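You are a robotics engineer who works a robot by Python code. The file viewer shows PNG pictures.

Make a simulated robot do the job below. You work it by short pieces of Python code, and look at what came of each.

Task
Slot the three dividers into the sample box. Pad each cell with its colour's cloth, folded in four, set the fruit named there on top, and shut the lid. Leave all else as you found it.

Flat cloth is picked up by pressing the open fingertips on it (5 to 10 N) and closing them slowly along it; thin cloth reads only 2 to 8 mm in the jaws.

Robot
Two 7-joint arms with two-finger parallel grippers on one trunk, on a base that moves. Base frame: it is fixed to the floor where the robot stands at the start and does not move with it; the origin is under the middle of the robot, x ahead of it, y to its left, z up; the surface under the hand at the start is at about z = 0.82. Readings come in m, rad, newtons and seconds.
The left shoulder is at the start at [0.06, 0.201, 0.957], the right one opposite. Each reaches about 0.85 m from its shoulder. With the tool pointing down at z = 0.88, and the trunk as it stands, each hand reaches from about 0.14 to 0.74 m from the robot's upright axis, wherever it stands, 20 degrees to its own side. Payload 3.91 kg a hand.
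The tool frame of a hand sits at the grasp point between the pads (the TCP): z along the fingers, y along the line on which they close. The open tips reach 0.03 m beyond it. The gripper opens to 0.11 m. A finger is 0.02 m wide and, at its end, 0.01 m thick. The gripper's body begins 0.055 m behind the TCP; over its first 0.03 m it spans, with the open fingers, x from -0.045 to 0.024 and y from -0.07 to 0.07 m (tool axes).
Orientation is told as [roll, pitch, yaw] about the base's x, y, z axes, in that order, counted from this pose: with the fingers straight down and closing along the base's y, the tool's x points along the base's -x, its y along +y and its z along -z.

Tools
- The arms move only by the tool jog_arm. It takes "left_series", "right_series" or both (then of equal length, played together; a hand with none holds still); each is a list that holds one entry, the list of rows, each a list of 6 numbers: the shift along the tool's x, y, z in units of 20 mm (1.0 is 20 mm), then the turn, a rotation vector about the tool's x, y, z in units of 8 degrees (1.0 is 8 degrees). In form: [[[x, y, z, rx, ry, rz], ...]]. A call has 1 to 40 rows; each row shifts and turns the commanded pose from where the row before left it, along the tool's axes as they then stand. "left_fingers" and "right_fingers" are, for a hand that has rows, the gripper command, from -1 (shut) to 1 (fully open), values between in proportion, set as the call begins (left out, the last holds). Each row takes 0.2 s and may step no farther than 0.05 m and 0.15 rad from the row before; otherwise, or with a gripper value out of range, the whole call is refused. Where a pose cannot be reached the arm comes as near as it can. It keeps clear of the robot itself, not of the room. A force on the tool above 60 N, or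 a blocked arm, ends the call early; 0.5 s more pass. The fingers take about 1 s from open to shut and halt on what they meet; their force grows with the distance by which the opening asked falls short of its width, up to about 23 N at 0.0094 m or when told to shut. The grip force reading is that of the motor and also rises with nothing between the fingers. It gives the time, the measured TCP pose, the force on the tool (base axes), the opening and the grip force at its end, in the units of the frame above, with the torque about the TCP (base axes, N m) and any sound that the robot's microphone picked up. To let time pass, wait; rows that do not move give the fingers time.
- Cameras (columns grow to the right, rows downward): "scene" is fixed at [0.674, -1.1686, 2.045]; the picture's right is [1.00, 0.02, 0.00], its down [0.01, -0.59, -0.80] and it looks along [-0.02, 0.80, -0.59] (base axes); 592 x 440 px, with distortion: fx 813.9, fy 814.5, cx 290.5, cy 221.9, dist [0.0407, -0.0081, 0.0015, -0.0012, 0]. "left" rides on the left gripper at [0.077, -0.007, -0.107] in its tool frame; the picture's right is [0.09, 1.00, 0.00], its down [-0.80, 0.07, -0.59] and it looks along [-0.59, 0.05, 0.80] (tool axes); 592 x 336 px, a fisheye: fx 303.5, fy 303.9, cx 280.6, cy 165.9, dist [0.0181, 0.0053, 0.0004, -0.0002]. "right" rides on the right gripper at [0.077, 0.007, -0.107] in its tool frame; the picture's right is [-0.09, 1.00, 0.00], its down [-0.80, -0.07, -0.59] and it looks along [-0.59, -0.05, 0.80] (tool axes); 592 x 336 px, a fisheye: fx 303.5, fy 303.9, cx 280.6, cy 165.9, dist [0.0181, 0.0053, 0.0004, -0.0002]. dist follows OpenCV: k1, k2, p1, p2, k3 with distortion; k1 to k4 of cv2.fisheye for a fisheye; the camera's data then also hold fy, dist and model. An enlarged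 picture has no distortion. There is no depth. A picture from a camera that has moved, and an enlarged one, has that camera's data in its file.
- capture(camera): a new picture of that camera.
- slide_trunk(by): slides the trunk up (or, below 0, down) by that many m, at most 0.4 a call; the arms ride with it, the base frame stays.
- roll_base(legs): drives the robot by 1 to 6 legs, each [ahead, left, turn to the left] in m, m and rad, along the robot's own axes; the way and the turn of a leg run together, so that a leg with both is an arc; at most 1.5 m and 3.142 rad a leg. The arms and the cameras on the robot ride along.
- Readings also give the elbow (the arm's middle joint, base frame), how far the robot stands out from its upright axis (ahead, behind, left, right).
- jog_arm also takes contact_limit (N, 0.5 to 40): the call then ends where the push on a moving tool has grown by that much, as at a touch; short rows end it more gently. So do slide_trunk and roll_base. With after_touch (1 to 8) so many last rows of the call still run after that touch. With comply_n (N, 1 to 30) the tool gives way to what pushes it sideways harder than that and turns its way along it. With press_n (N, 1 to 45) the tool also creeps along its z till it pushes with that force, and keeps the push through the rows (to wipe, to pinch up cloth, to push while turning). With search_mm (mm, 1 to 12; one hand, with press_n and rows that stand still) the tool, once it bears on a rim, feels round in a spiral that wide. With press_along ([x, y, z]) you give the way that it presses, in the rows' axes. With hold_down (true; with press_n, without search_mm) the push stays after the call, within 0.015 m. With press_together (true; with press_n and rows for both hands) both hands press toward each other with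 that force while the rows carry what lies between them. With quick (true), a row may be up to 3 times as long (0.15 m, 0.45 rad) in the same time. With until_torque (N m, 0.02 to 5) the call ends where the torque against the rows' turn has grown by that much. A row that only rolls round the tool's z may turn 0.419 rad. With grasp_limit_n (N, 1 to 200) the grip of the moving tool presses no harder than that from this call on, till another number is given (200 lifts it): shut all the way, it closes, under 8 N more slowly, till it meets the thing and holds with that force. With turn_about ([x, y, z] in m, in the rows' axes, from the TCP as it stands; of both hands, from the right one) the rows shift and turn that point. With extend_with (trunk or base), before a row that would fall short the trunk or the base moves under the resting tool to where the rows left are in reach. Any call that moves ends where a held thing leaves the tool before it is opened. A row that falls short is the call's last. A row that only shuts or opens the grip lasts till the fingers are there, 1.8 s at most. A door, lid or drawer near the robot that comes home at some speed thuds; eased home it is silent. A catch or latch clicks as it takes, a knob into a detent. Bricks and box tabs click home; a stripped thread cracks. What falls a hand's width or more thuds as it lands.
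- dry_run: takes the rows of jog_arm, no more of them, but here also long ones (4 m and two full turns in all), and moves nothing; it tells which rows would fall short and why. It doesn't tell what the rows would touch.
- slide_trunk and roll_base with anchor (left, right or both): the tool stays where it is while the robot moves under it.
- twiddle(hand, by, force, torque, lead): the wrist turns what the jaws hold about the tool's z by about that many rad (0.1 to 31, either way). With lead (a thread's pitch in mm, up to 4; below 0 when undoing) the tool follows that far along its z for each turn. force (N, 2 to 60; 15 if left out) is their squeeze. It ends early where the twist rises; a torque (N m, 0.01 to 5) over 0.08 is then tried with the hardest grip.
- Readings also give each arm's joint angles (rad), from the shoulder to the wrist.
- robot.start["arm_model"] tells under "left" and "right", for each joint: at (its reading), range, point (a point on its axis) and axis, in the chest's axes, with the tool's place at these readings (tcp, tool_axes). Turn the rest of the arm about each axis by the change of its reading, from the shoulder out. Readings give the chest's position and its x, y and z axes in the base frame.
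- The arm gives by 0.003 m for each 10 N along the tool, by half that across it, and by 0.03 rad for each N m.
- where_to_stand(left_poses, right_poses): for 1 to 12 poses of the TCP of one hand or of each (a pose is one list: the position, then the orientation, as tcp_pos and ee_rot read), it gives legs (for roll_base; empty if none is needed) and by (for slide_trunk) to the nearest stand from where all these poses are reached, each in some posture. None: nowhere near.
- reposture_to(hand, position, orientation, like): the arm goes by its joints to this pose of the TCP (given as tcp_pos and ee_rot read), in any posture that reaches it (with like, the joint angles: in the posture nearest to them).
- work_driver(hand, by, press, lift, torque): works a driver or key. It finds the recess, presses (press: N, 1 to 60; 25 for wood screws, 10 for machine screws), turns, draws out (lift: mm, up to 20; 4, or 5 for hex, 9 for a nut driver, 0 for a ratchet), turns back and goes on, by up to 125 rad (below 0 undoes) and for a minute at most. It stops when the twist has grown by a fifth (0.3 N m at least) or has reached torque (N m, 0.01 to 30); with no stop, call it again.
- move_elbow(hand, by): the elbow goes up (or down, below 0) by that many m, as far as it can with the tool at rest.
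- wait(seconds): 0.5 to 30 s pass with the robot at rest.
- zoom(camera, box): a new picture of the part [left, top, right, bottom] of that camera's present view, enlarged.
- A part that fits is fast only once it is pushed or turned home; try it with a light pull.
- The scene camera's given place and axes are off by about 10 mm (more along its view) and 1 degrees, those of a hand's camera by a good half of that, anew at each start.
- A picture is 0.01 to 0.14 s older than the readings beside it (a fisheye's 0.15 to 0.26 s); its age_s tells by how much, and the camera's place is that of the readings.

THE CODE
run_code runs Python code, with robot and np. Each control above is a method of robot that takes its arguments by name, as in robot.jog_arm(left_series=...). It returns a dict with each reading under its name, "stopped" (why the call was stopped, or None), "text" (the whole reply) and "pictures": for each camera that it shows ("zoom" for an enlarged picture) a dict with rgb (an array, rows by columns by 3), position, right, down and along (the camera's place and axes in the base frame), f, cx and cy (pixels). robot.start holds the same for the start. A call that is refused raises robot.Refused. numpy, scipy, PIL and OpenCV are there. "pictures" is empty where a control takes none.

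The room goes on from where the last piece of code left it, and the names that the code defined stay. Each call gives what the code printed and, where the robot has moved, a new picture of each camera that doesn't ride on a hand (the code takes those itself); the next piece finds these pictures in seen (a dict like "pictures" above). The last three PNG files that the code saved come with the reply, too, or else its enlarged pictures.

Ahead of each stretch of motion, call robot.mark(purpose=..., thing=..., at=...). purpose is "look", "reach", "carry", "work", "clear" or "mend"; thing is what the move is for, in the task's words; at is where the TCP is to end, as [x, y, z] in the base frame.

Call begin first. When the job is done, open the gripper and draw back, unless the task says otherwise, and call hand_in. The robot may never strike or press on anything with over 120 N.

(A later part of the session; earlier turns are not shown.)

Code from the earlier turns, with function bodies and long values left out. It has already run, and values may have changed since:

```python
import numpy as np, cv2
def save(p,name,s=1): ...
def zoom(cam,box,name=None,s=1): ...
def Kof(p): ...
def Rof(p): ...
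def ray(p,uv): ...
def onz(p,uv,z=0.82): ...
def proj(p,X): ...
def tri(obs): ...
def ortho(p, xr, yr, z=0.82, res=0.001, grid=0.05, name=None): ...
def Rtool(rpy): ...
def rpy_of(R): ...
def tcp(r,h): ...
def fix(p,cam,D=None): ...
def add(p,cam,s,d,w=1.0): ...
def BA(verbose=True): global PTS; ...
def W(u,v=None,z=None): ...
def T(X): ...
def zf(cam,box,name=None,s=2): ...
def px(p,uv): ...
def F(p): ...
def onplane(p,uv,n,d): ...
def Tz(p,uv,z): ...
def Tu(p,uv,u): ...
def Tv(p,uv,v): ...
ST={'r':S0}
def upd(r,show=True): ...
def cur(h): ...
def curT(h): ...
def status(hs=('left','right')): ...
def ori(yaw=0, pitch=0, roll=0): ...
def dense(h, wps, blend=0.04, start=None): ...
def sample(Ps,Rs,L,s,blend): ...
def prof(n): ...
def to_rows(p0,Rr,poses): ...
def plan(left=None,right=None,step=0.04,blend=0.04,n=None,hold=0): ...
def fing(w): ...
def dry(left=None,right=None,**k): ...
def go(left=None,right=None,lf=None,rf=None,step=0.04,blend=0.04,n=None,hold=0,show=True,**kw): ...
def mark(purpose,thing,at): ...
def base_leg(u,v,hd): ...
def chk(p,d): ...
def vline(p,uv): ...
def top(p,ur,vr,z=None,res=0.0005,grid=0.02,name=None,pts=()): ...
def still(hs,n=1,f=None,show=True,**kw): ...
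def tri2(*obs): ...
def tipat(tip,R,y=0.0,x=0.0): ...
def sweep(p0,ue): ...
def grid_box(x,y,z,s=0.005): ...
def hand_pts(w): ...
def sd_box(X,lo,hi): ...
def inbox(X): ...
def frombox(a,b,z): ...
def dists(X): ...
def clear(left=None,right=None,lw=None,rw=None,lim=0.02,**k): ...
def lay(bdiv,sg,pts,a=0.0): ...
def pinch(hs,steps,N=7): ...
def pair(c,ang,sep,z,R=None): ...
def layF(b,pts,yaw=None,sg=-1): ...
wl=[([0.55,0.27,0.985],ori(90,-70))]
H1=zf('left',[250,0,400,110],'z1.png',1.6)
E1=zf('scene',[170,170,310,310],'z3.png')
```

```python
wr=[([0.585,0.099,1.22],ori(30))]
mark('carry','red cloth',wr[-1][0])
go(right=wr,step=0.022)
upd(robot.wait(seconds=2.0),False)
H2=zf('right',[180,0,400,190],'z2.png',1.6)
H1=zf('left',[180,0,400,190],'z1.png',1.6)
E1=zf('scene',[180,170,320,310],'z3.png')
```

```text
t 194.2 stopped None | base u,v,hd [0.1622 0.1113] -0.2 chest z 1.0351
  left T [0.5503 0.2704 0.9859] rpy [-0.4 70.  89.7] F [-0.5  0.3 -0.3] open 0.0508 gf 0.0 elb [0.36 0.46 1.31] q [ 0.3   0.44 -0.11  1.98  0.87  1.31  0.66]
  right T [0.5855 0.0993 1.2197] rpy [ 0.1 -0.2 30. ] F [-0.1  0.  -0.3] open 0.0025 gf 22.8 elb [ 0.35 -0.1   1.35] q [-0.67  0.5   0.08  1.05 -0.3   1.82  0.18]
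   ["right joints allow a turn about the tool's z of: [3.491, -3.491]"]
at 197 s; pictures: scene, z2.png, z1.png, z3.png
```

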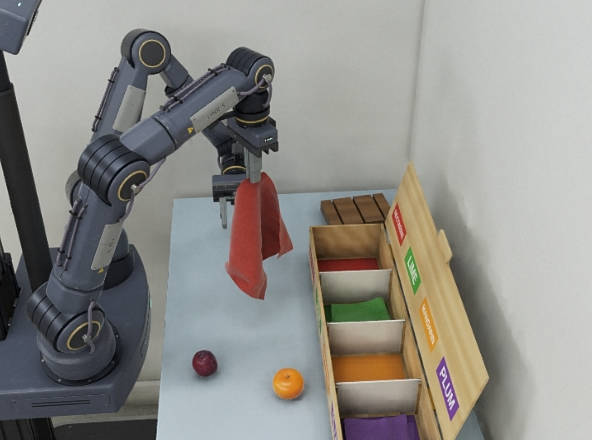

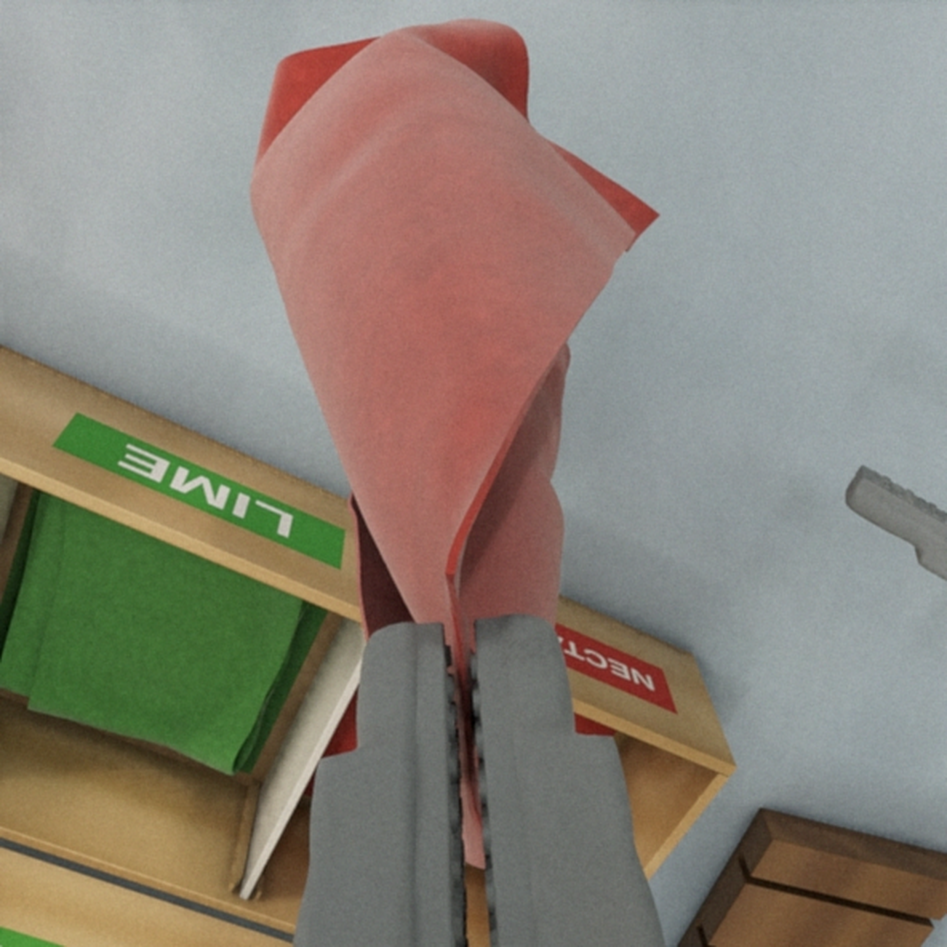

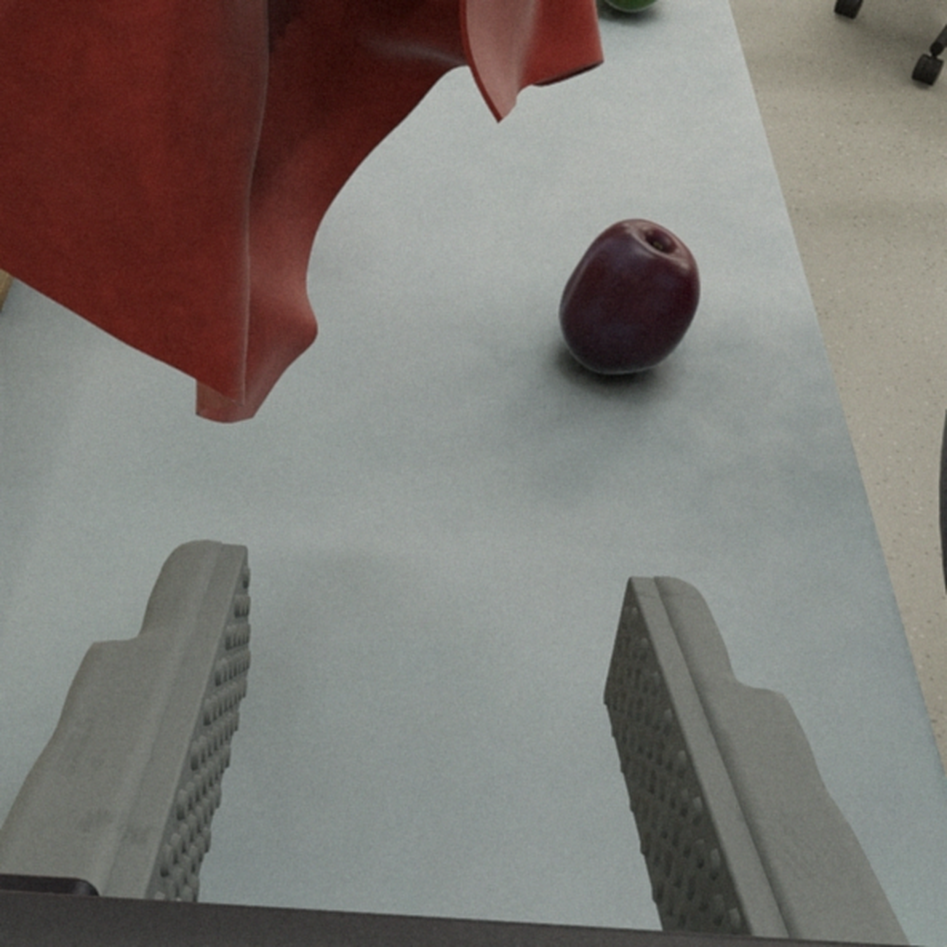

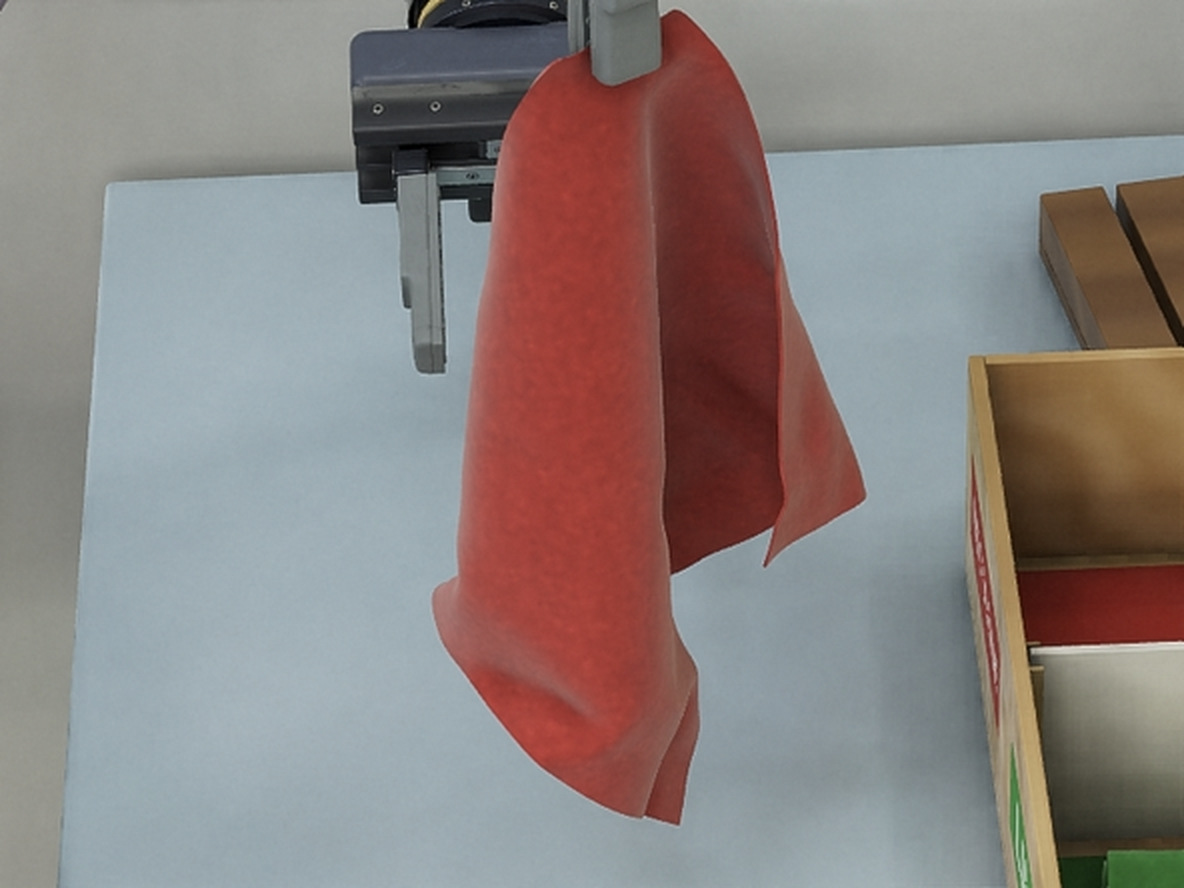

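```python
C,e_=tri2((H1,(499,121)),(H2,(659,214))); print(C,e_)
print('bulge',tri2((H1,(603,63)),(E1,(433,600))), 'lower edge',tri2((H1,(530,87)),(H2,(575,157))))
Rg=ori(90,-75); zg=Rg[:,2]; print(zg)
g=C-zg*0.05+[0,0,0.004]
wl=[(g,Rg)]
res=clear(wl,None,0.04)
mark('reach','red cloth',C-zg*0.01)
go(left=wl,lf=0.04,step=0.025)
H1=zf('left',[180,30,400,215],'z1.png',1.6)
H2=zf('right',[250,0,450,170],'z2.png',1.6)
```

```text
[0.5418 0.14   0.9954] [0.0016, 0.0016]
bulge (array([0.5197, 0.0916, 0.9863]), [0.0001, 0.0001]) lower edge (array([0.5374, 0.1148, 0.9906]), [0.001, 0.001])
[-0.     -0.9659 -0.2588]
left {}
hand-hand 0.15
t 198.0 stopped None | base u,v,hd [0.1622 0.1113] -0.2 chest z 1.0351
  left T [0.5405 0.1875 1.0122] rpy [ 0.8 75.1 90.7] F [-0.2  0.3 -0.2] open 0.0398 gf 0.1 elb [0.36 0.44 1.32] q [0.19 0.42 0.   2.1  1.06 1.18 0.66]
  right T [0.5855 0.0989 1.2201] rpy [ 0.1 -0.2 30.1] F [ 0.   0.2 -0.2] open 0.0025 gf 22.5 elb [ 0.35 -0.1   1.35] q [-0.67  0.5   0.08  1.05 -0.3   1.82  0.18]
   ["left joints allow a turn about the tool's z of: [5.585, -2.443]"]
at 198 s; pictures: scene, z1.png, z2.png
```

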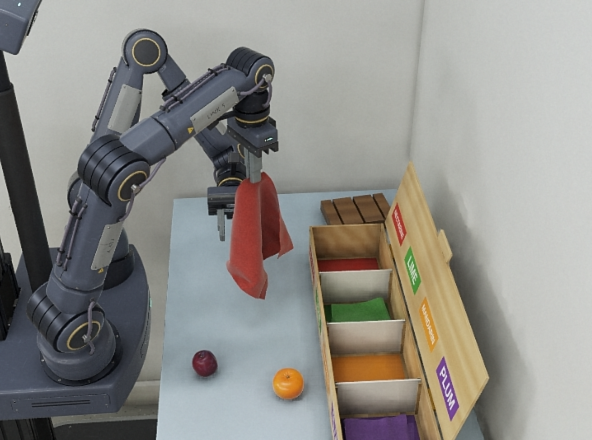

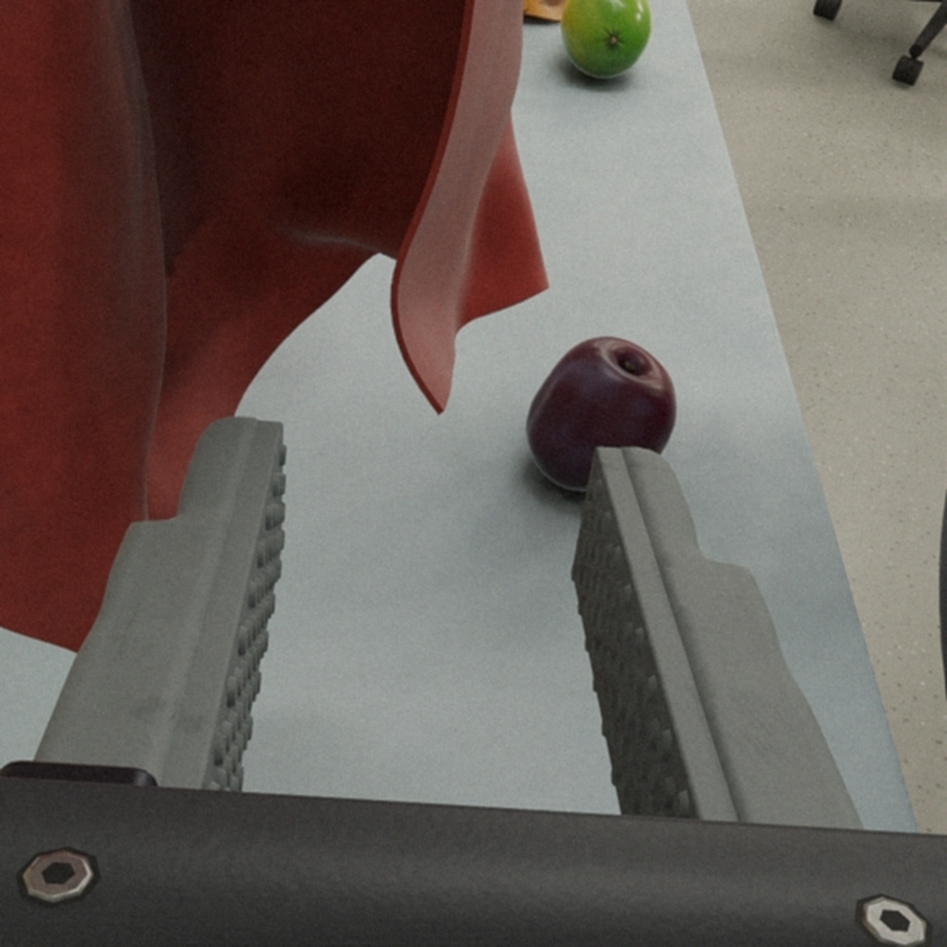

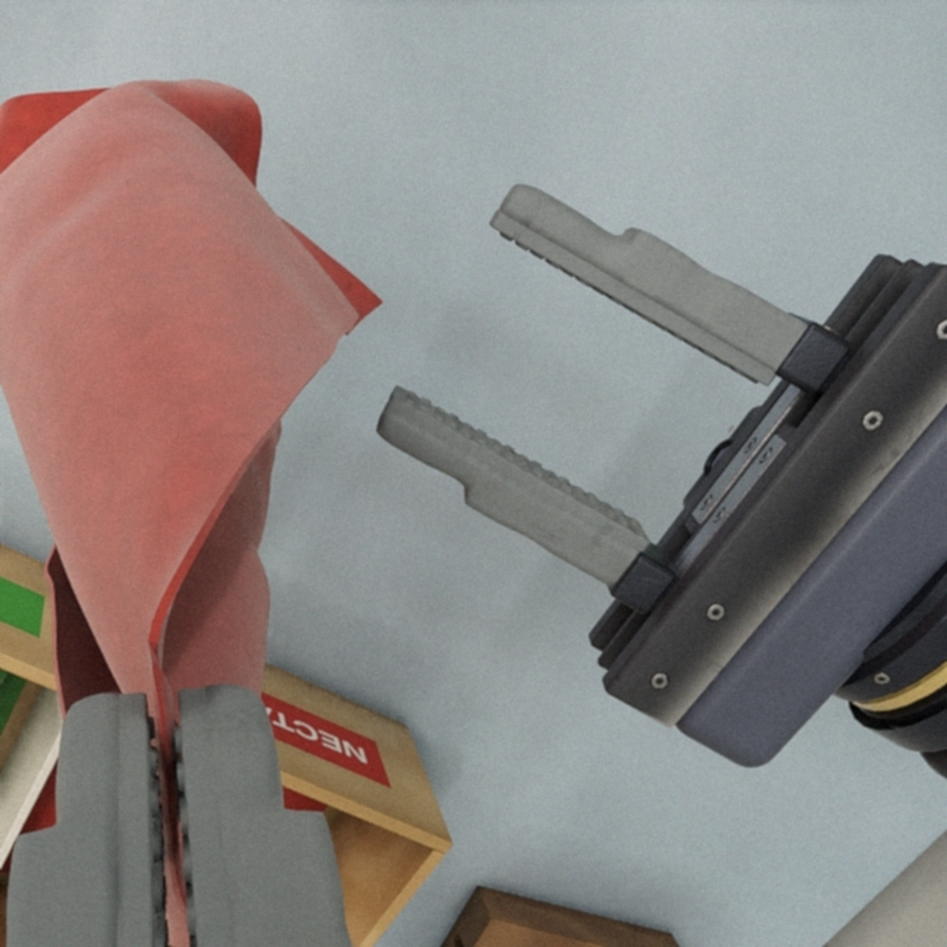

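```python
C,e_=tri2((H1,(440,413)),(H2,(382,302))); print(C,e_)
tip=C+[0.0015,-0.024,0.009]
go(left=[tipat(tip,Rg)],step=0.015,show=False)
H1=zf('left',[180,30,400,215],'z1.png',1.6)
still(['left'],2,f=0.0)
H3=zf('left',[180,30,400,215],'z3.png',1.6)
H2=zf('right',[250,0,450,170],'z2.png',1.6)
```

```text
[0.5429 0.1438 1.0075] [0.0022, 0.0022]
t 201.0 stopped None | base u,v,hd [0.1622 0.1113] -0.2 chest z 1.0351
  left T [0.5452 0.1491 1.0245] rpy [-0.8 75.2 89.1] F [-0.3  0.3 -0.4] open 0.002 gf 23.2 elb [0.36 0.43 1.32] q [0.11 0.43 0.06 2.1  1.14 1.09 0.7 ]
  right T [0.5855 0.0989 1.2201] rpy [ 0.1 -0.2 30.1] F [ 0.   0.2 -0.3] open 0.0025 gf 22.4 elb [ 0.35 -0.1   1.35] q [-0.67  0.5   0.08  1.05 -0.3   1.82  0.18]
   ["left joints allow a turn about the tool's z of: [5.585, -2.269]"]
at 202 s; pictures: scene, z1.png, z3.png, z2.png
```

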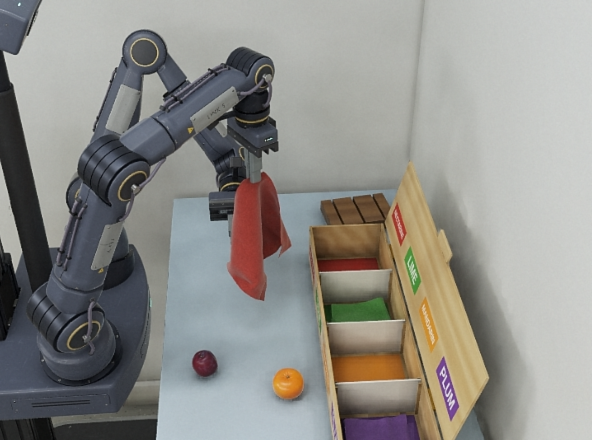

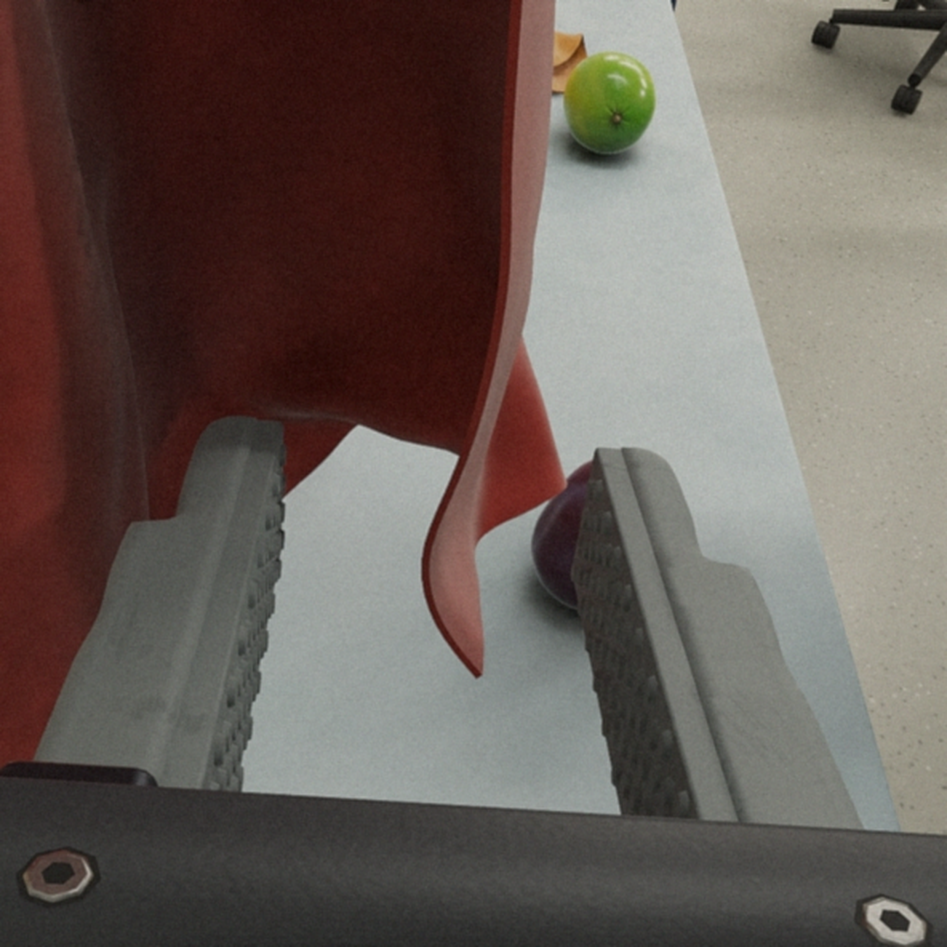

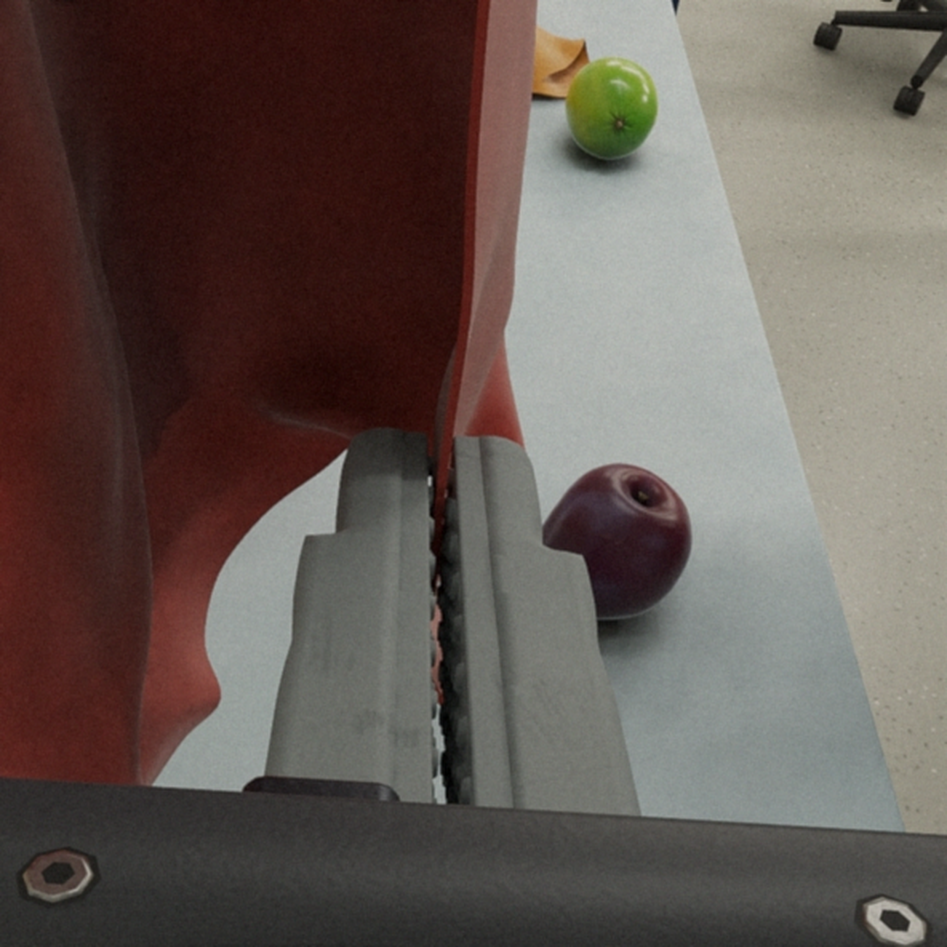

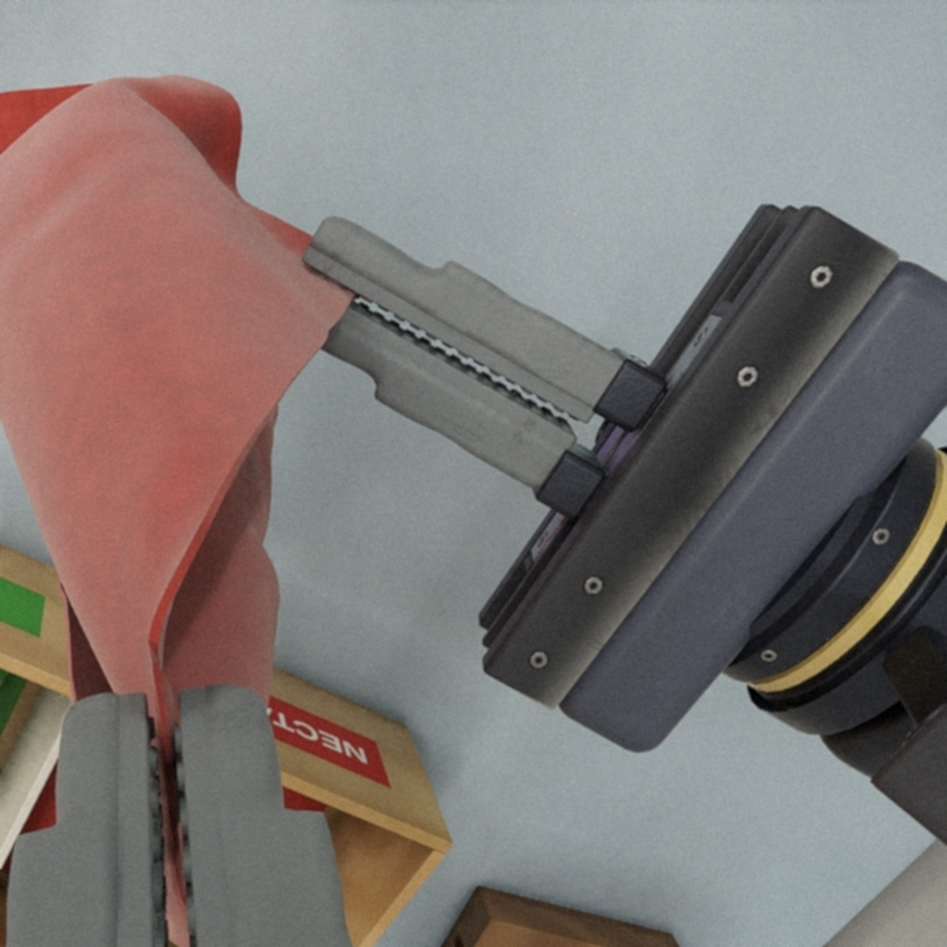

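```python
def tip_of(h):
    p,R=curT(h); return p+R[:,2]*0.03
wl=[tipat([0.547,0.23,1.045],ori(90,-45)),tipat([0.55,0.342,1.09],ori(90,-8))]
wr=[tipat([0.567,0.12,1.15],ori(-35,-15)),tipat([0.55,0.15,1.09],ori(-90,-38))]
dry(wl,wr,step=0.03); res=clear(wl,wr,lim=0.05)
print(max(np.linalg.norm((a[0]+a[1][:,2]*.03)-(b[0]+b[1][:,2]*.03)) for a,b in zip(ST['plan']['left'],ST['plan']['right'])))
```

```text
24 rows: every row is in reach
left {}
right {}
hand-hand 0.091
0.19199999999999998
at 202 s; pictures: scene
```

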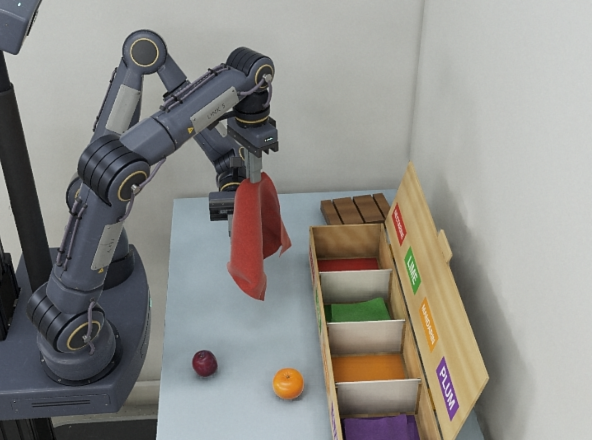

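```python
mark('work','red cloth',wl[-1][0])
go(wl,wr,step=0.03)
H1=zf('left',[130,0,450,215],'z1.png',1.6)
H2=zf('right',[130,0,450,215],'z2.png',1.6)
E1=zf('scene',[160,130,330,320],'z3.png')
```

```text
t 207.5 stopped None | base u,v,hd [0.1622 0.1113] -0.2 chest z 1.0351
  left T [0.5494 0.3461 1.1204] rpy [ 0.2  7.7 90.2] F [ 0.   0.  -0.3] open 0.002 gf 22.5 elb [0.24 0.43 1.35] q [-0.14  0.05 -0.02  1.67 -0.22  1.46  1.73]
  right T [0.55   0.1323 1.114 ] rpy [ -0.3  38.  -90.2] F [0.  0.2 0.3] open 0.0025 gf 22.8 elb [ 0.29 -0.15  1.36] q [-0.67  0.26 -0.21  1.76  0.39  1.02  1.85]
   ["left joints allow a turn about the tool's z of: [4.712, -1.222]", "right joints allow a turn about the tool's z of: [1.222, -5.061]"]
at 209 s; pictures: scene, z1.png, z2.png, z3.png
```

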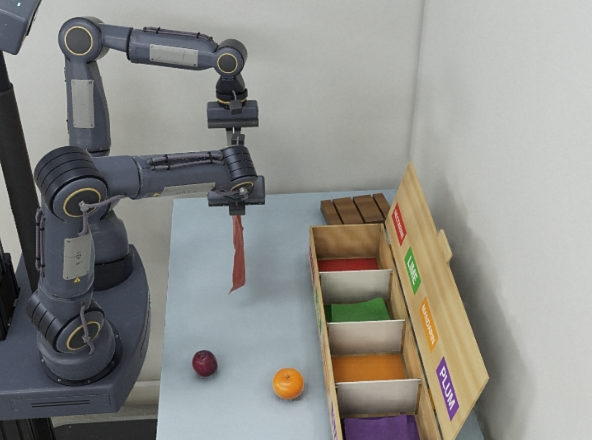

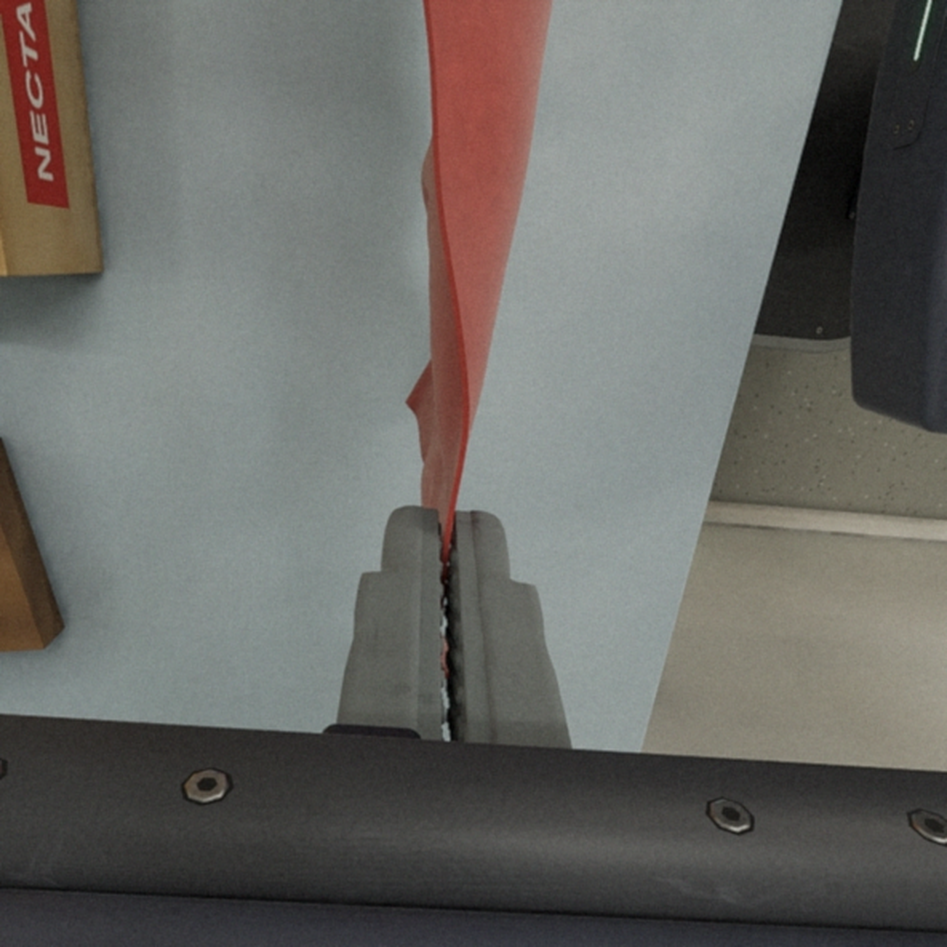

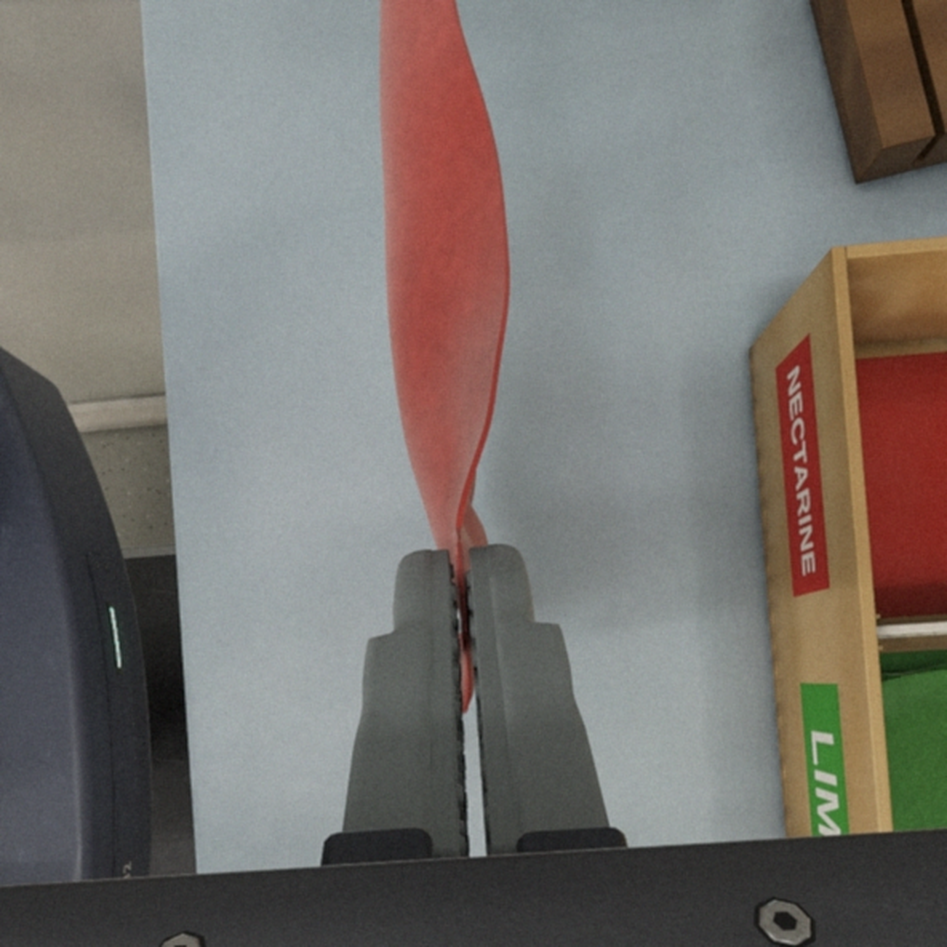

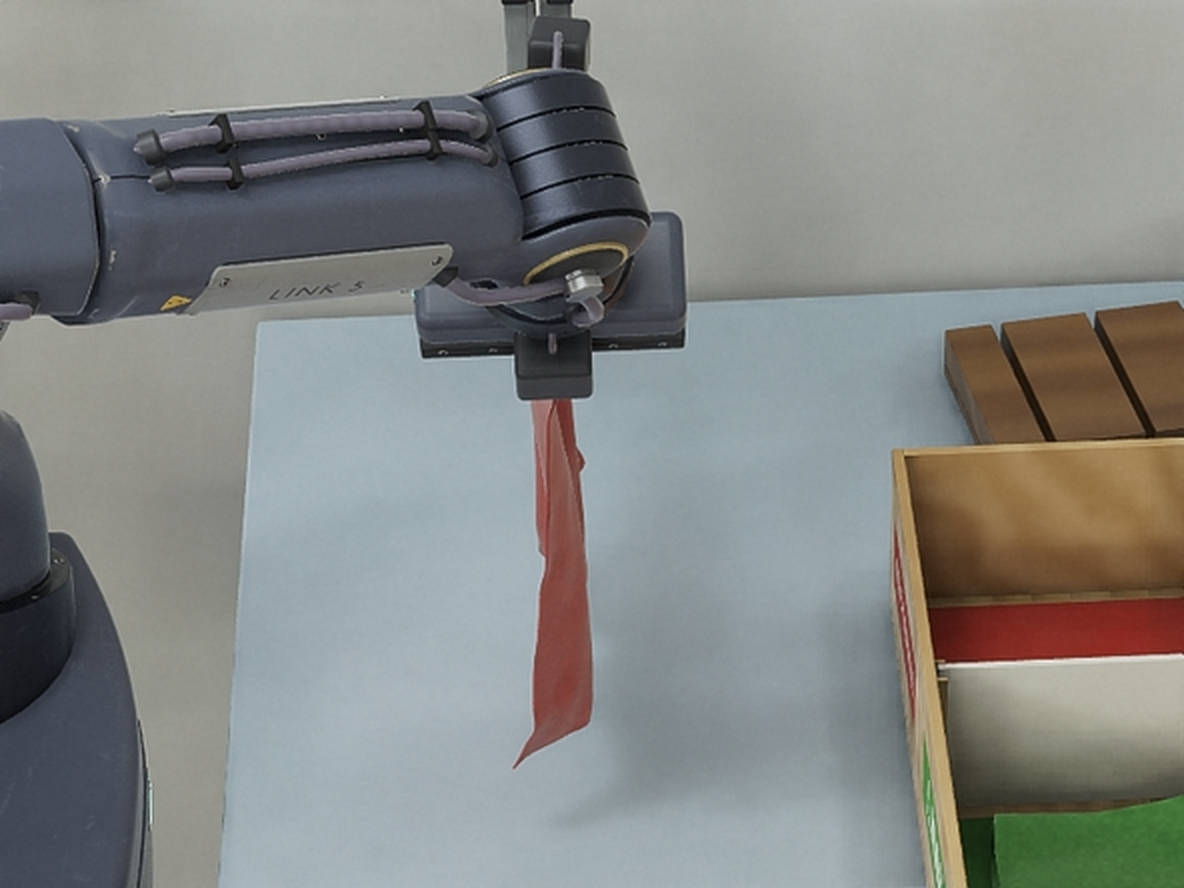

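```python
print(Tv(E1,[(514,768)],0.125),Tv(H1,[(406,403)],0.36))
RLh,RRh=ori(90,-8),ori(-90,-38)
def two(u,z,vl=0.346,vr=0.148): return tipat([u,vl,z],RLh),tipat([u,vr,z],RRh)
W_=[two(0.465,1.068),two(0.495,1.044),two(0.535,1.03),two(0.64,0.932)]
wl,wr=[w[0] for w in W_],[w[1] for w in W_]
dry(wl,wr,step=0.02,blend=0.015); res=clear(wl,wr,lim=0.04,blend=0.015)
```

```text
[0.522 0.125 0.875] [0.5625 0.36   0.8066]
18 rows: every row is in reach
left {}
right {}
hand-hand 0.102
at 209 s; pictures: scene
```

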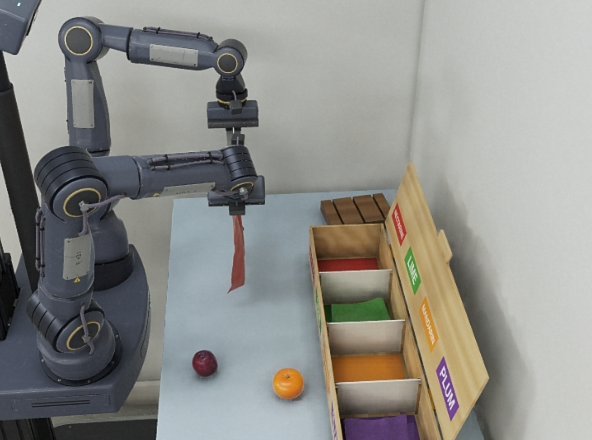

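```python
print(tri2((H1,(406,403)),(E1,(585,463))))
W_=[two(0.465,1.062),two(0.495,1.037),two(0.537,1.022),two(0.637,0.93)]
wl,wr=[w[0] for w in W_],[w[1] for w in W_]
mark('work','red cloth',wl[-1][0])
go(wl,wr,step=0.02,blend=0.015)
H1=zf('left',[130,0,500,215],'z1.png',1.6)
H2=zf('right',[60,0,450,215],'z2.png',1.6)
E1=zf('scene',[180,210,330,330],'z3.png')
```

```text
(array([0.5621, 0.3461, 0.8895]), [0.0003, 0.0003])
t 212.9 stopped None | base u,v,hd [0.1622 0.1113] -0.2 chest z 1.0353
  left T [0.6365 0.3494 0.9591] rpy [-0.2  8.1 89.9] F [-0.2 -0.5 -0.1] open 0.002 gf 23.0 elb [0.37 0.41 1.32] q [-0.03  0.44 -0.1   1.69 -0.2   1.01  1.62]
  right T [0.6369 0.129  0.9539] rpy [  0.4  38.  -89.8] F [0.2 0.7 0.2] open 0.0025 gf 22.7 elb [ 0.42 -0.1   1.31] q [-0.42  0.67 -0.19  1.71  0.62  0.78  1.39]
   ["left joints allow a turn about the tool's z of: [5.236, -2.443]", "right joints allow a turn about the tool's z of: [1.92, -5.585]"]
at 213 s; pictures: scene, z1.png, z2.png, z3.png
```

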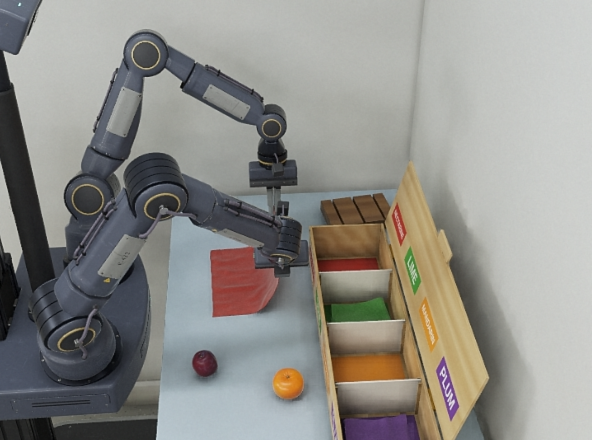

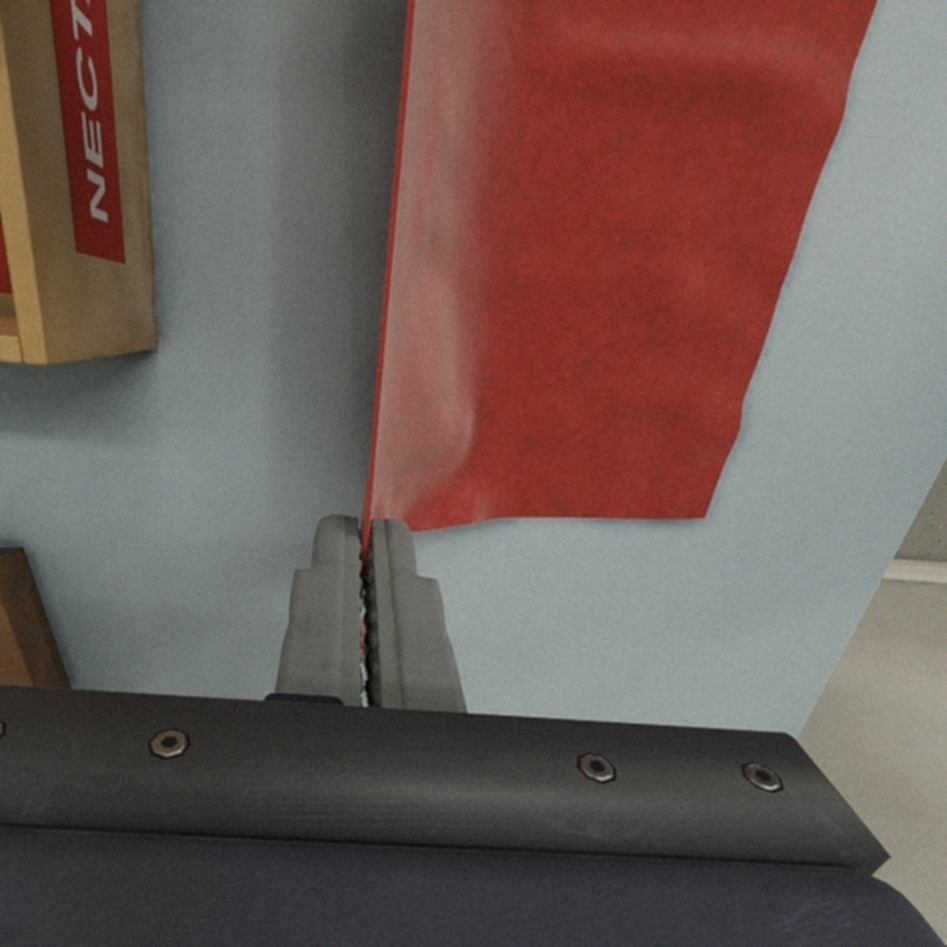

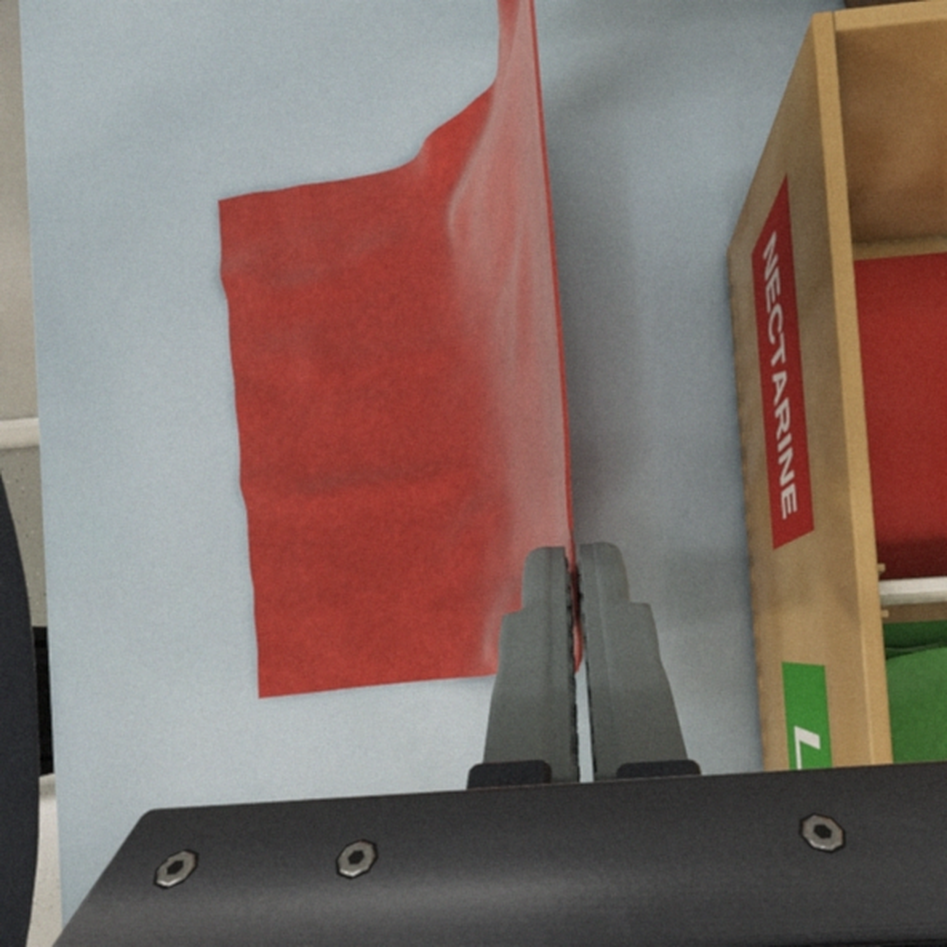

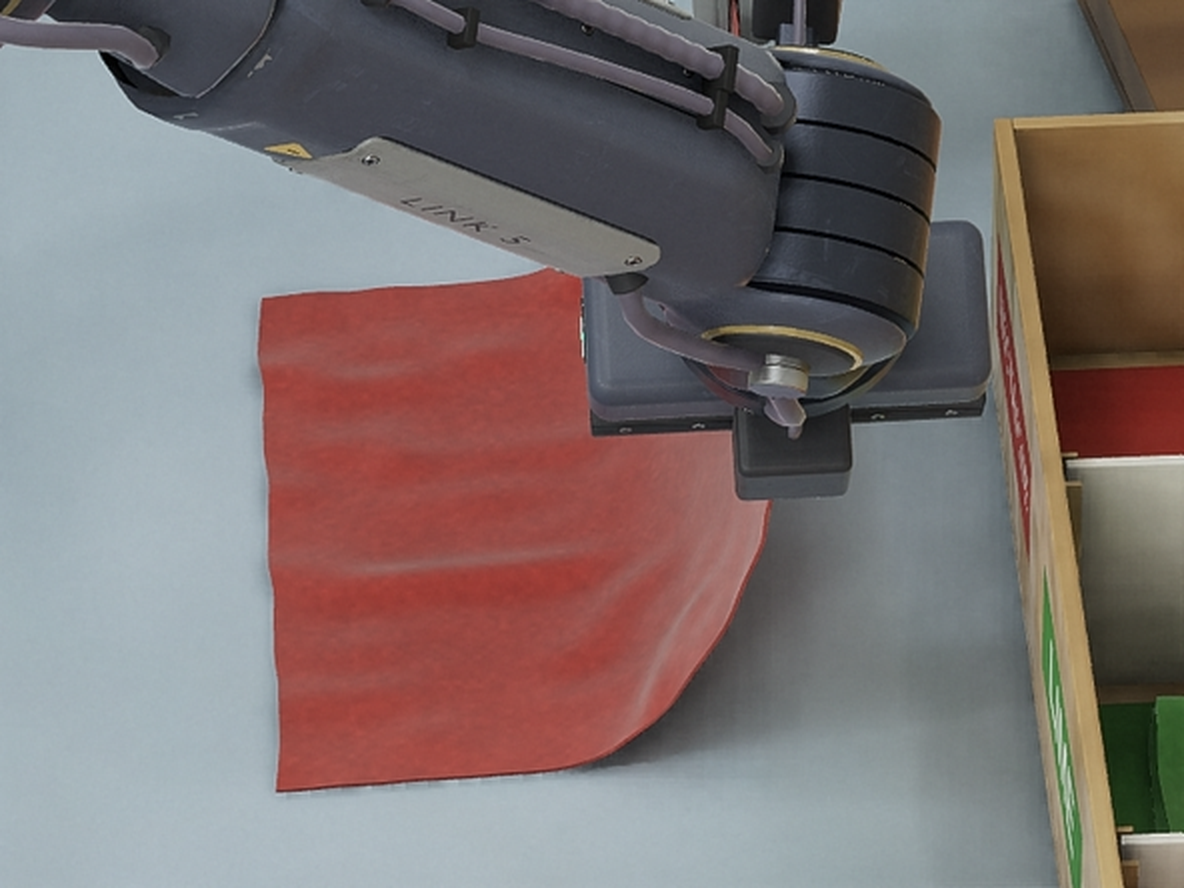

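```python
q=Tz(E1,[(261,298),(277,790)],0.8215); print(q,np.linalg.norm(q[0]-q[1]),Tz(H1,[(705,517)],0.8215),Tz(H2,[(219,200),(259,697)],0.8215))
ul,ur=q[0][0]+0.029,q[1][0]+0.029
def two2(f,z,dv=0): return tipat([0.637+(ul-0.637)*f,0.3455+dv,z],RLh),tipat([0.637+(ur-0.637)*f,0.1485+dv,z+0.002],RRh)
W_=[two2(0.25,0.922),two2(0.55,0.897),two2(0.85,0.86),two2(1.0,0.833)]
wl,wr=[w[0] for w in W_],[w[1] for w in W_]
dry(wl,wr,step=0.018,blend=0.02); res=clear(wl,wr,lim=0.04,blend=0.02)
go(wl,wr,step=0.018,blend=0.02)
H1=zf('left',[130,0,500,215],'z1.png',1.6)
H2=zf('right',[100,0,470,215],'z2.png',1.6)
E1=zf('scene',[170,210,320,330],'z3.png')
```

```text
[[0.4779 0.3564 0.8215]
 [0.4839 0.1134 0.8215]] 0.24307605747939112 [0.4793 0.356  0.8215] [[0.4777 0.3551 0.8215]
 [0.4838 0.1142 0.8215]]
12 rows: every row is in reach
left {'table': (0.0116, 0.97)}
right {'table': (0.0088, 0.97)}
hand-hand 0.109
t 215.7 stopped None | base u,v,hd [0.1622 0.1113] -0.2 chest z 1.0353
  left T [0.5078 0.3495 0.8631] rpy [ 0.2  8.  89.9] F [ 0.3 -0.2 -0.2] open 0.002 gf 22.8 elb [0.35 0.42 1.33] q [ 0.03  0.37 -0.18  2.22 -0.28  0.54  1.62]
  right T [0.5132 0.1301 0.8584] rpy [ -0.1  38.  -90.1] F [-0.4  0.4  1.2] open 0.0025 gf 22.7 elb [ 0.44 -0.14  1.29] q [-0.18  0.72  0.12  2.18  0.93  0.28  0.93]
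   ["left joints allow a turn about the tool's z of: [5.411, -2.618]", "right joints allow a turn about the tool's z of: [2.269, -5.934]"]
at 216 s; pictures: scene, z1.png, z2.png, z3.png
```

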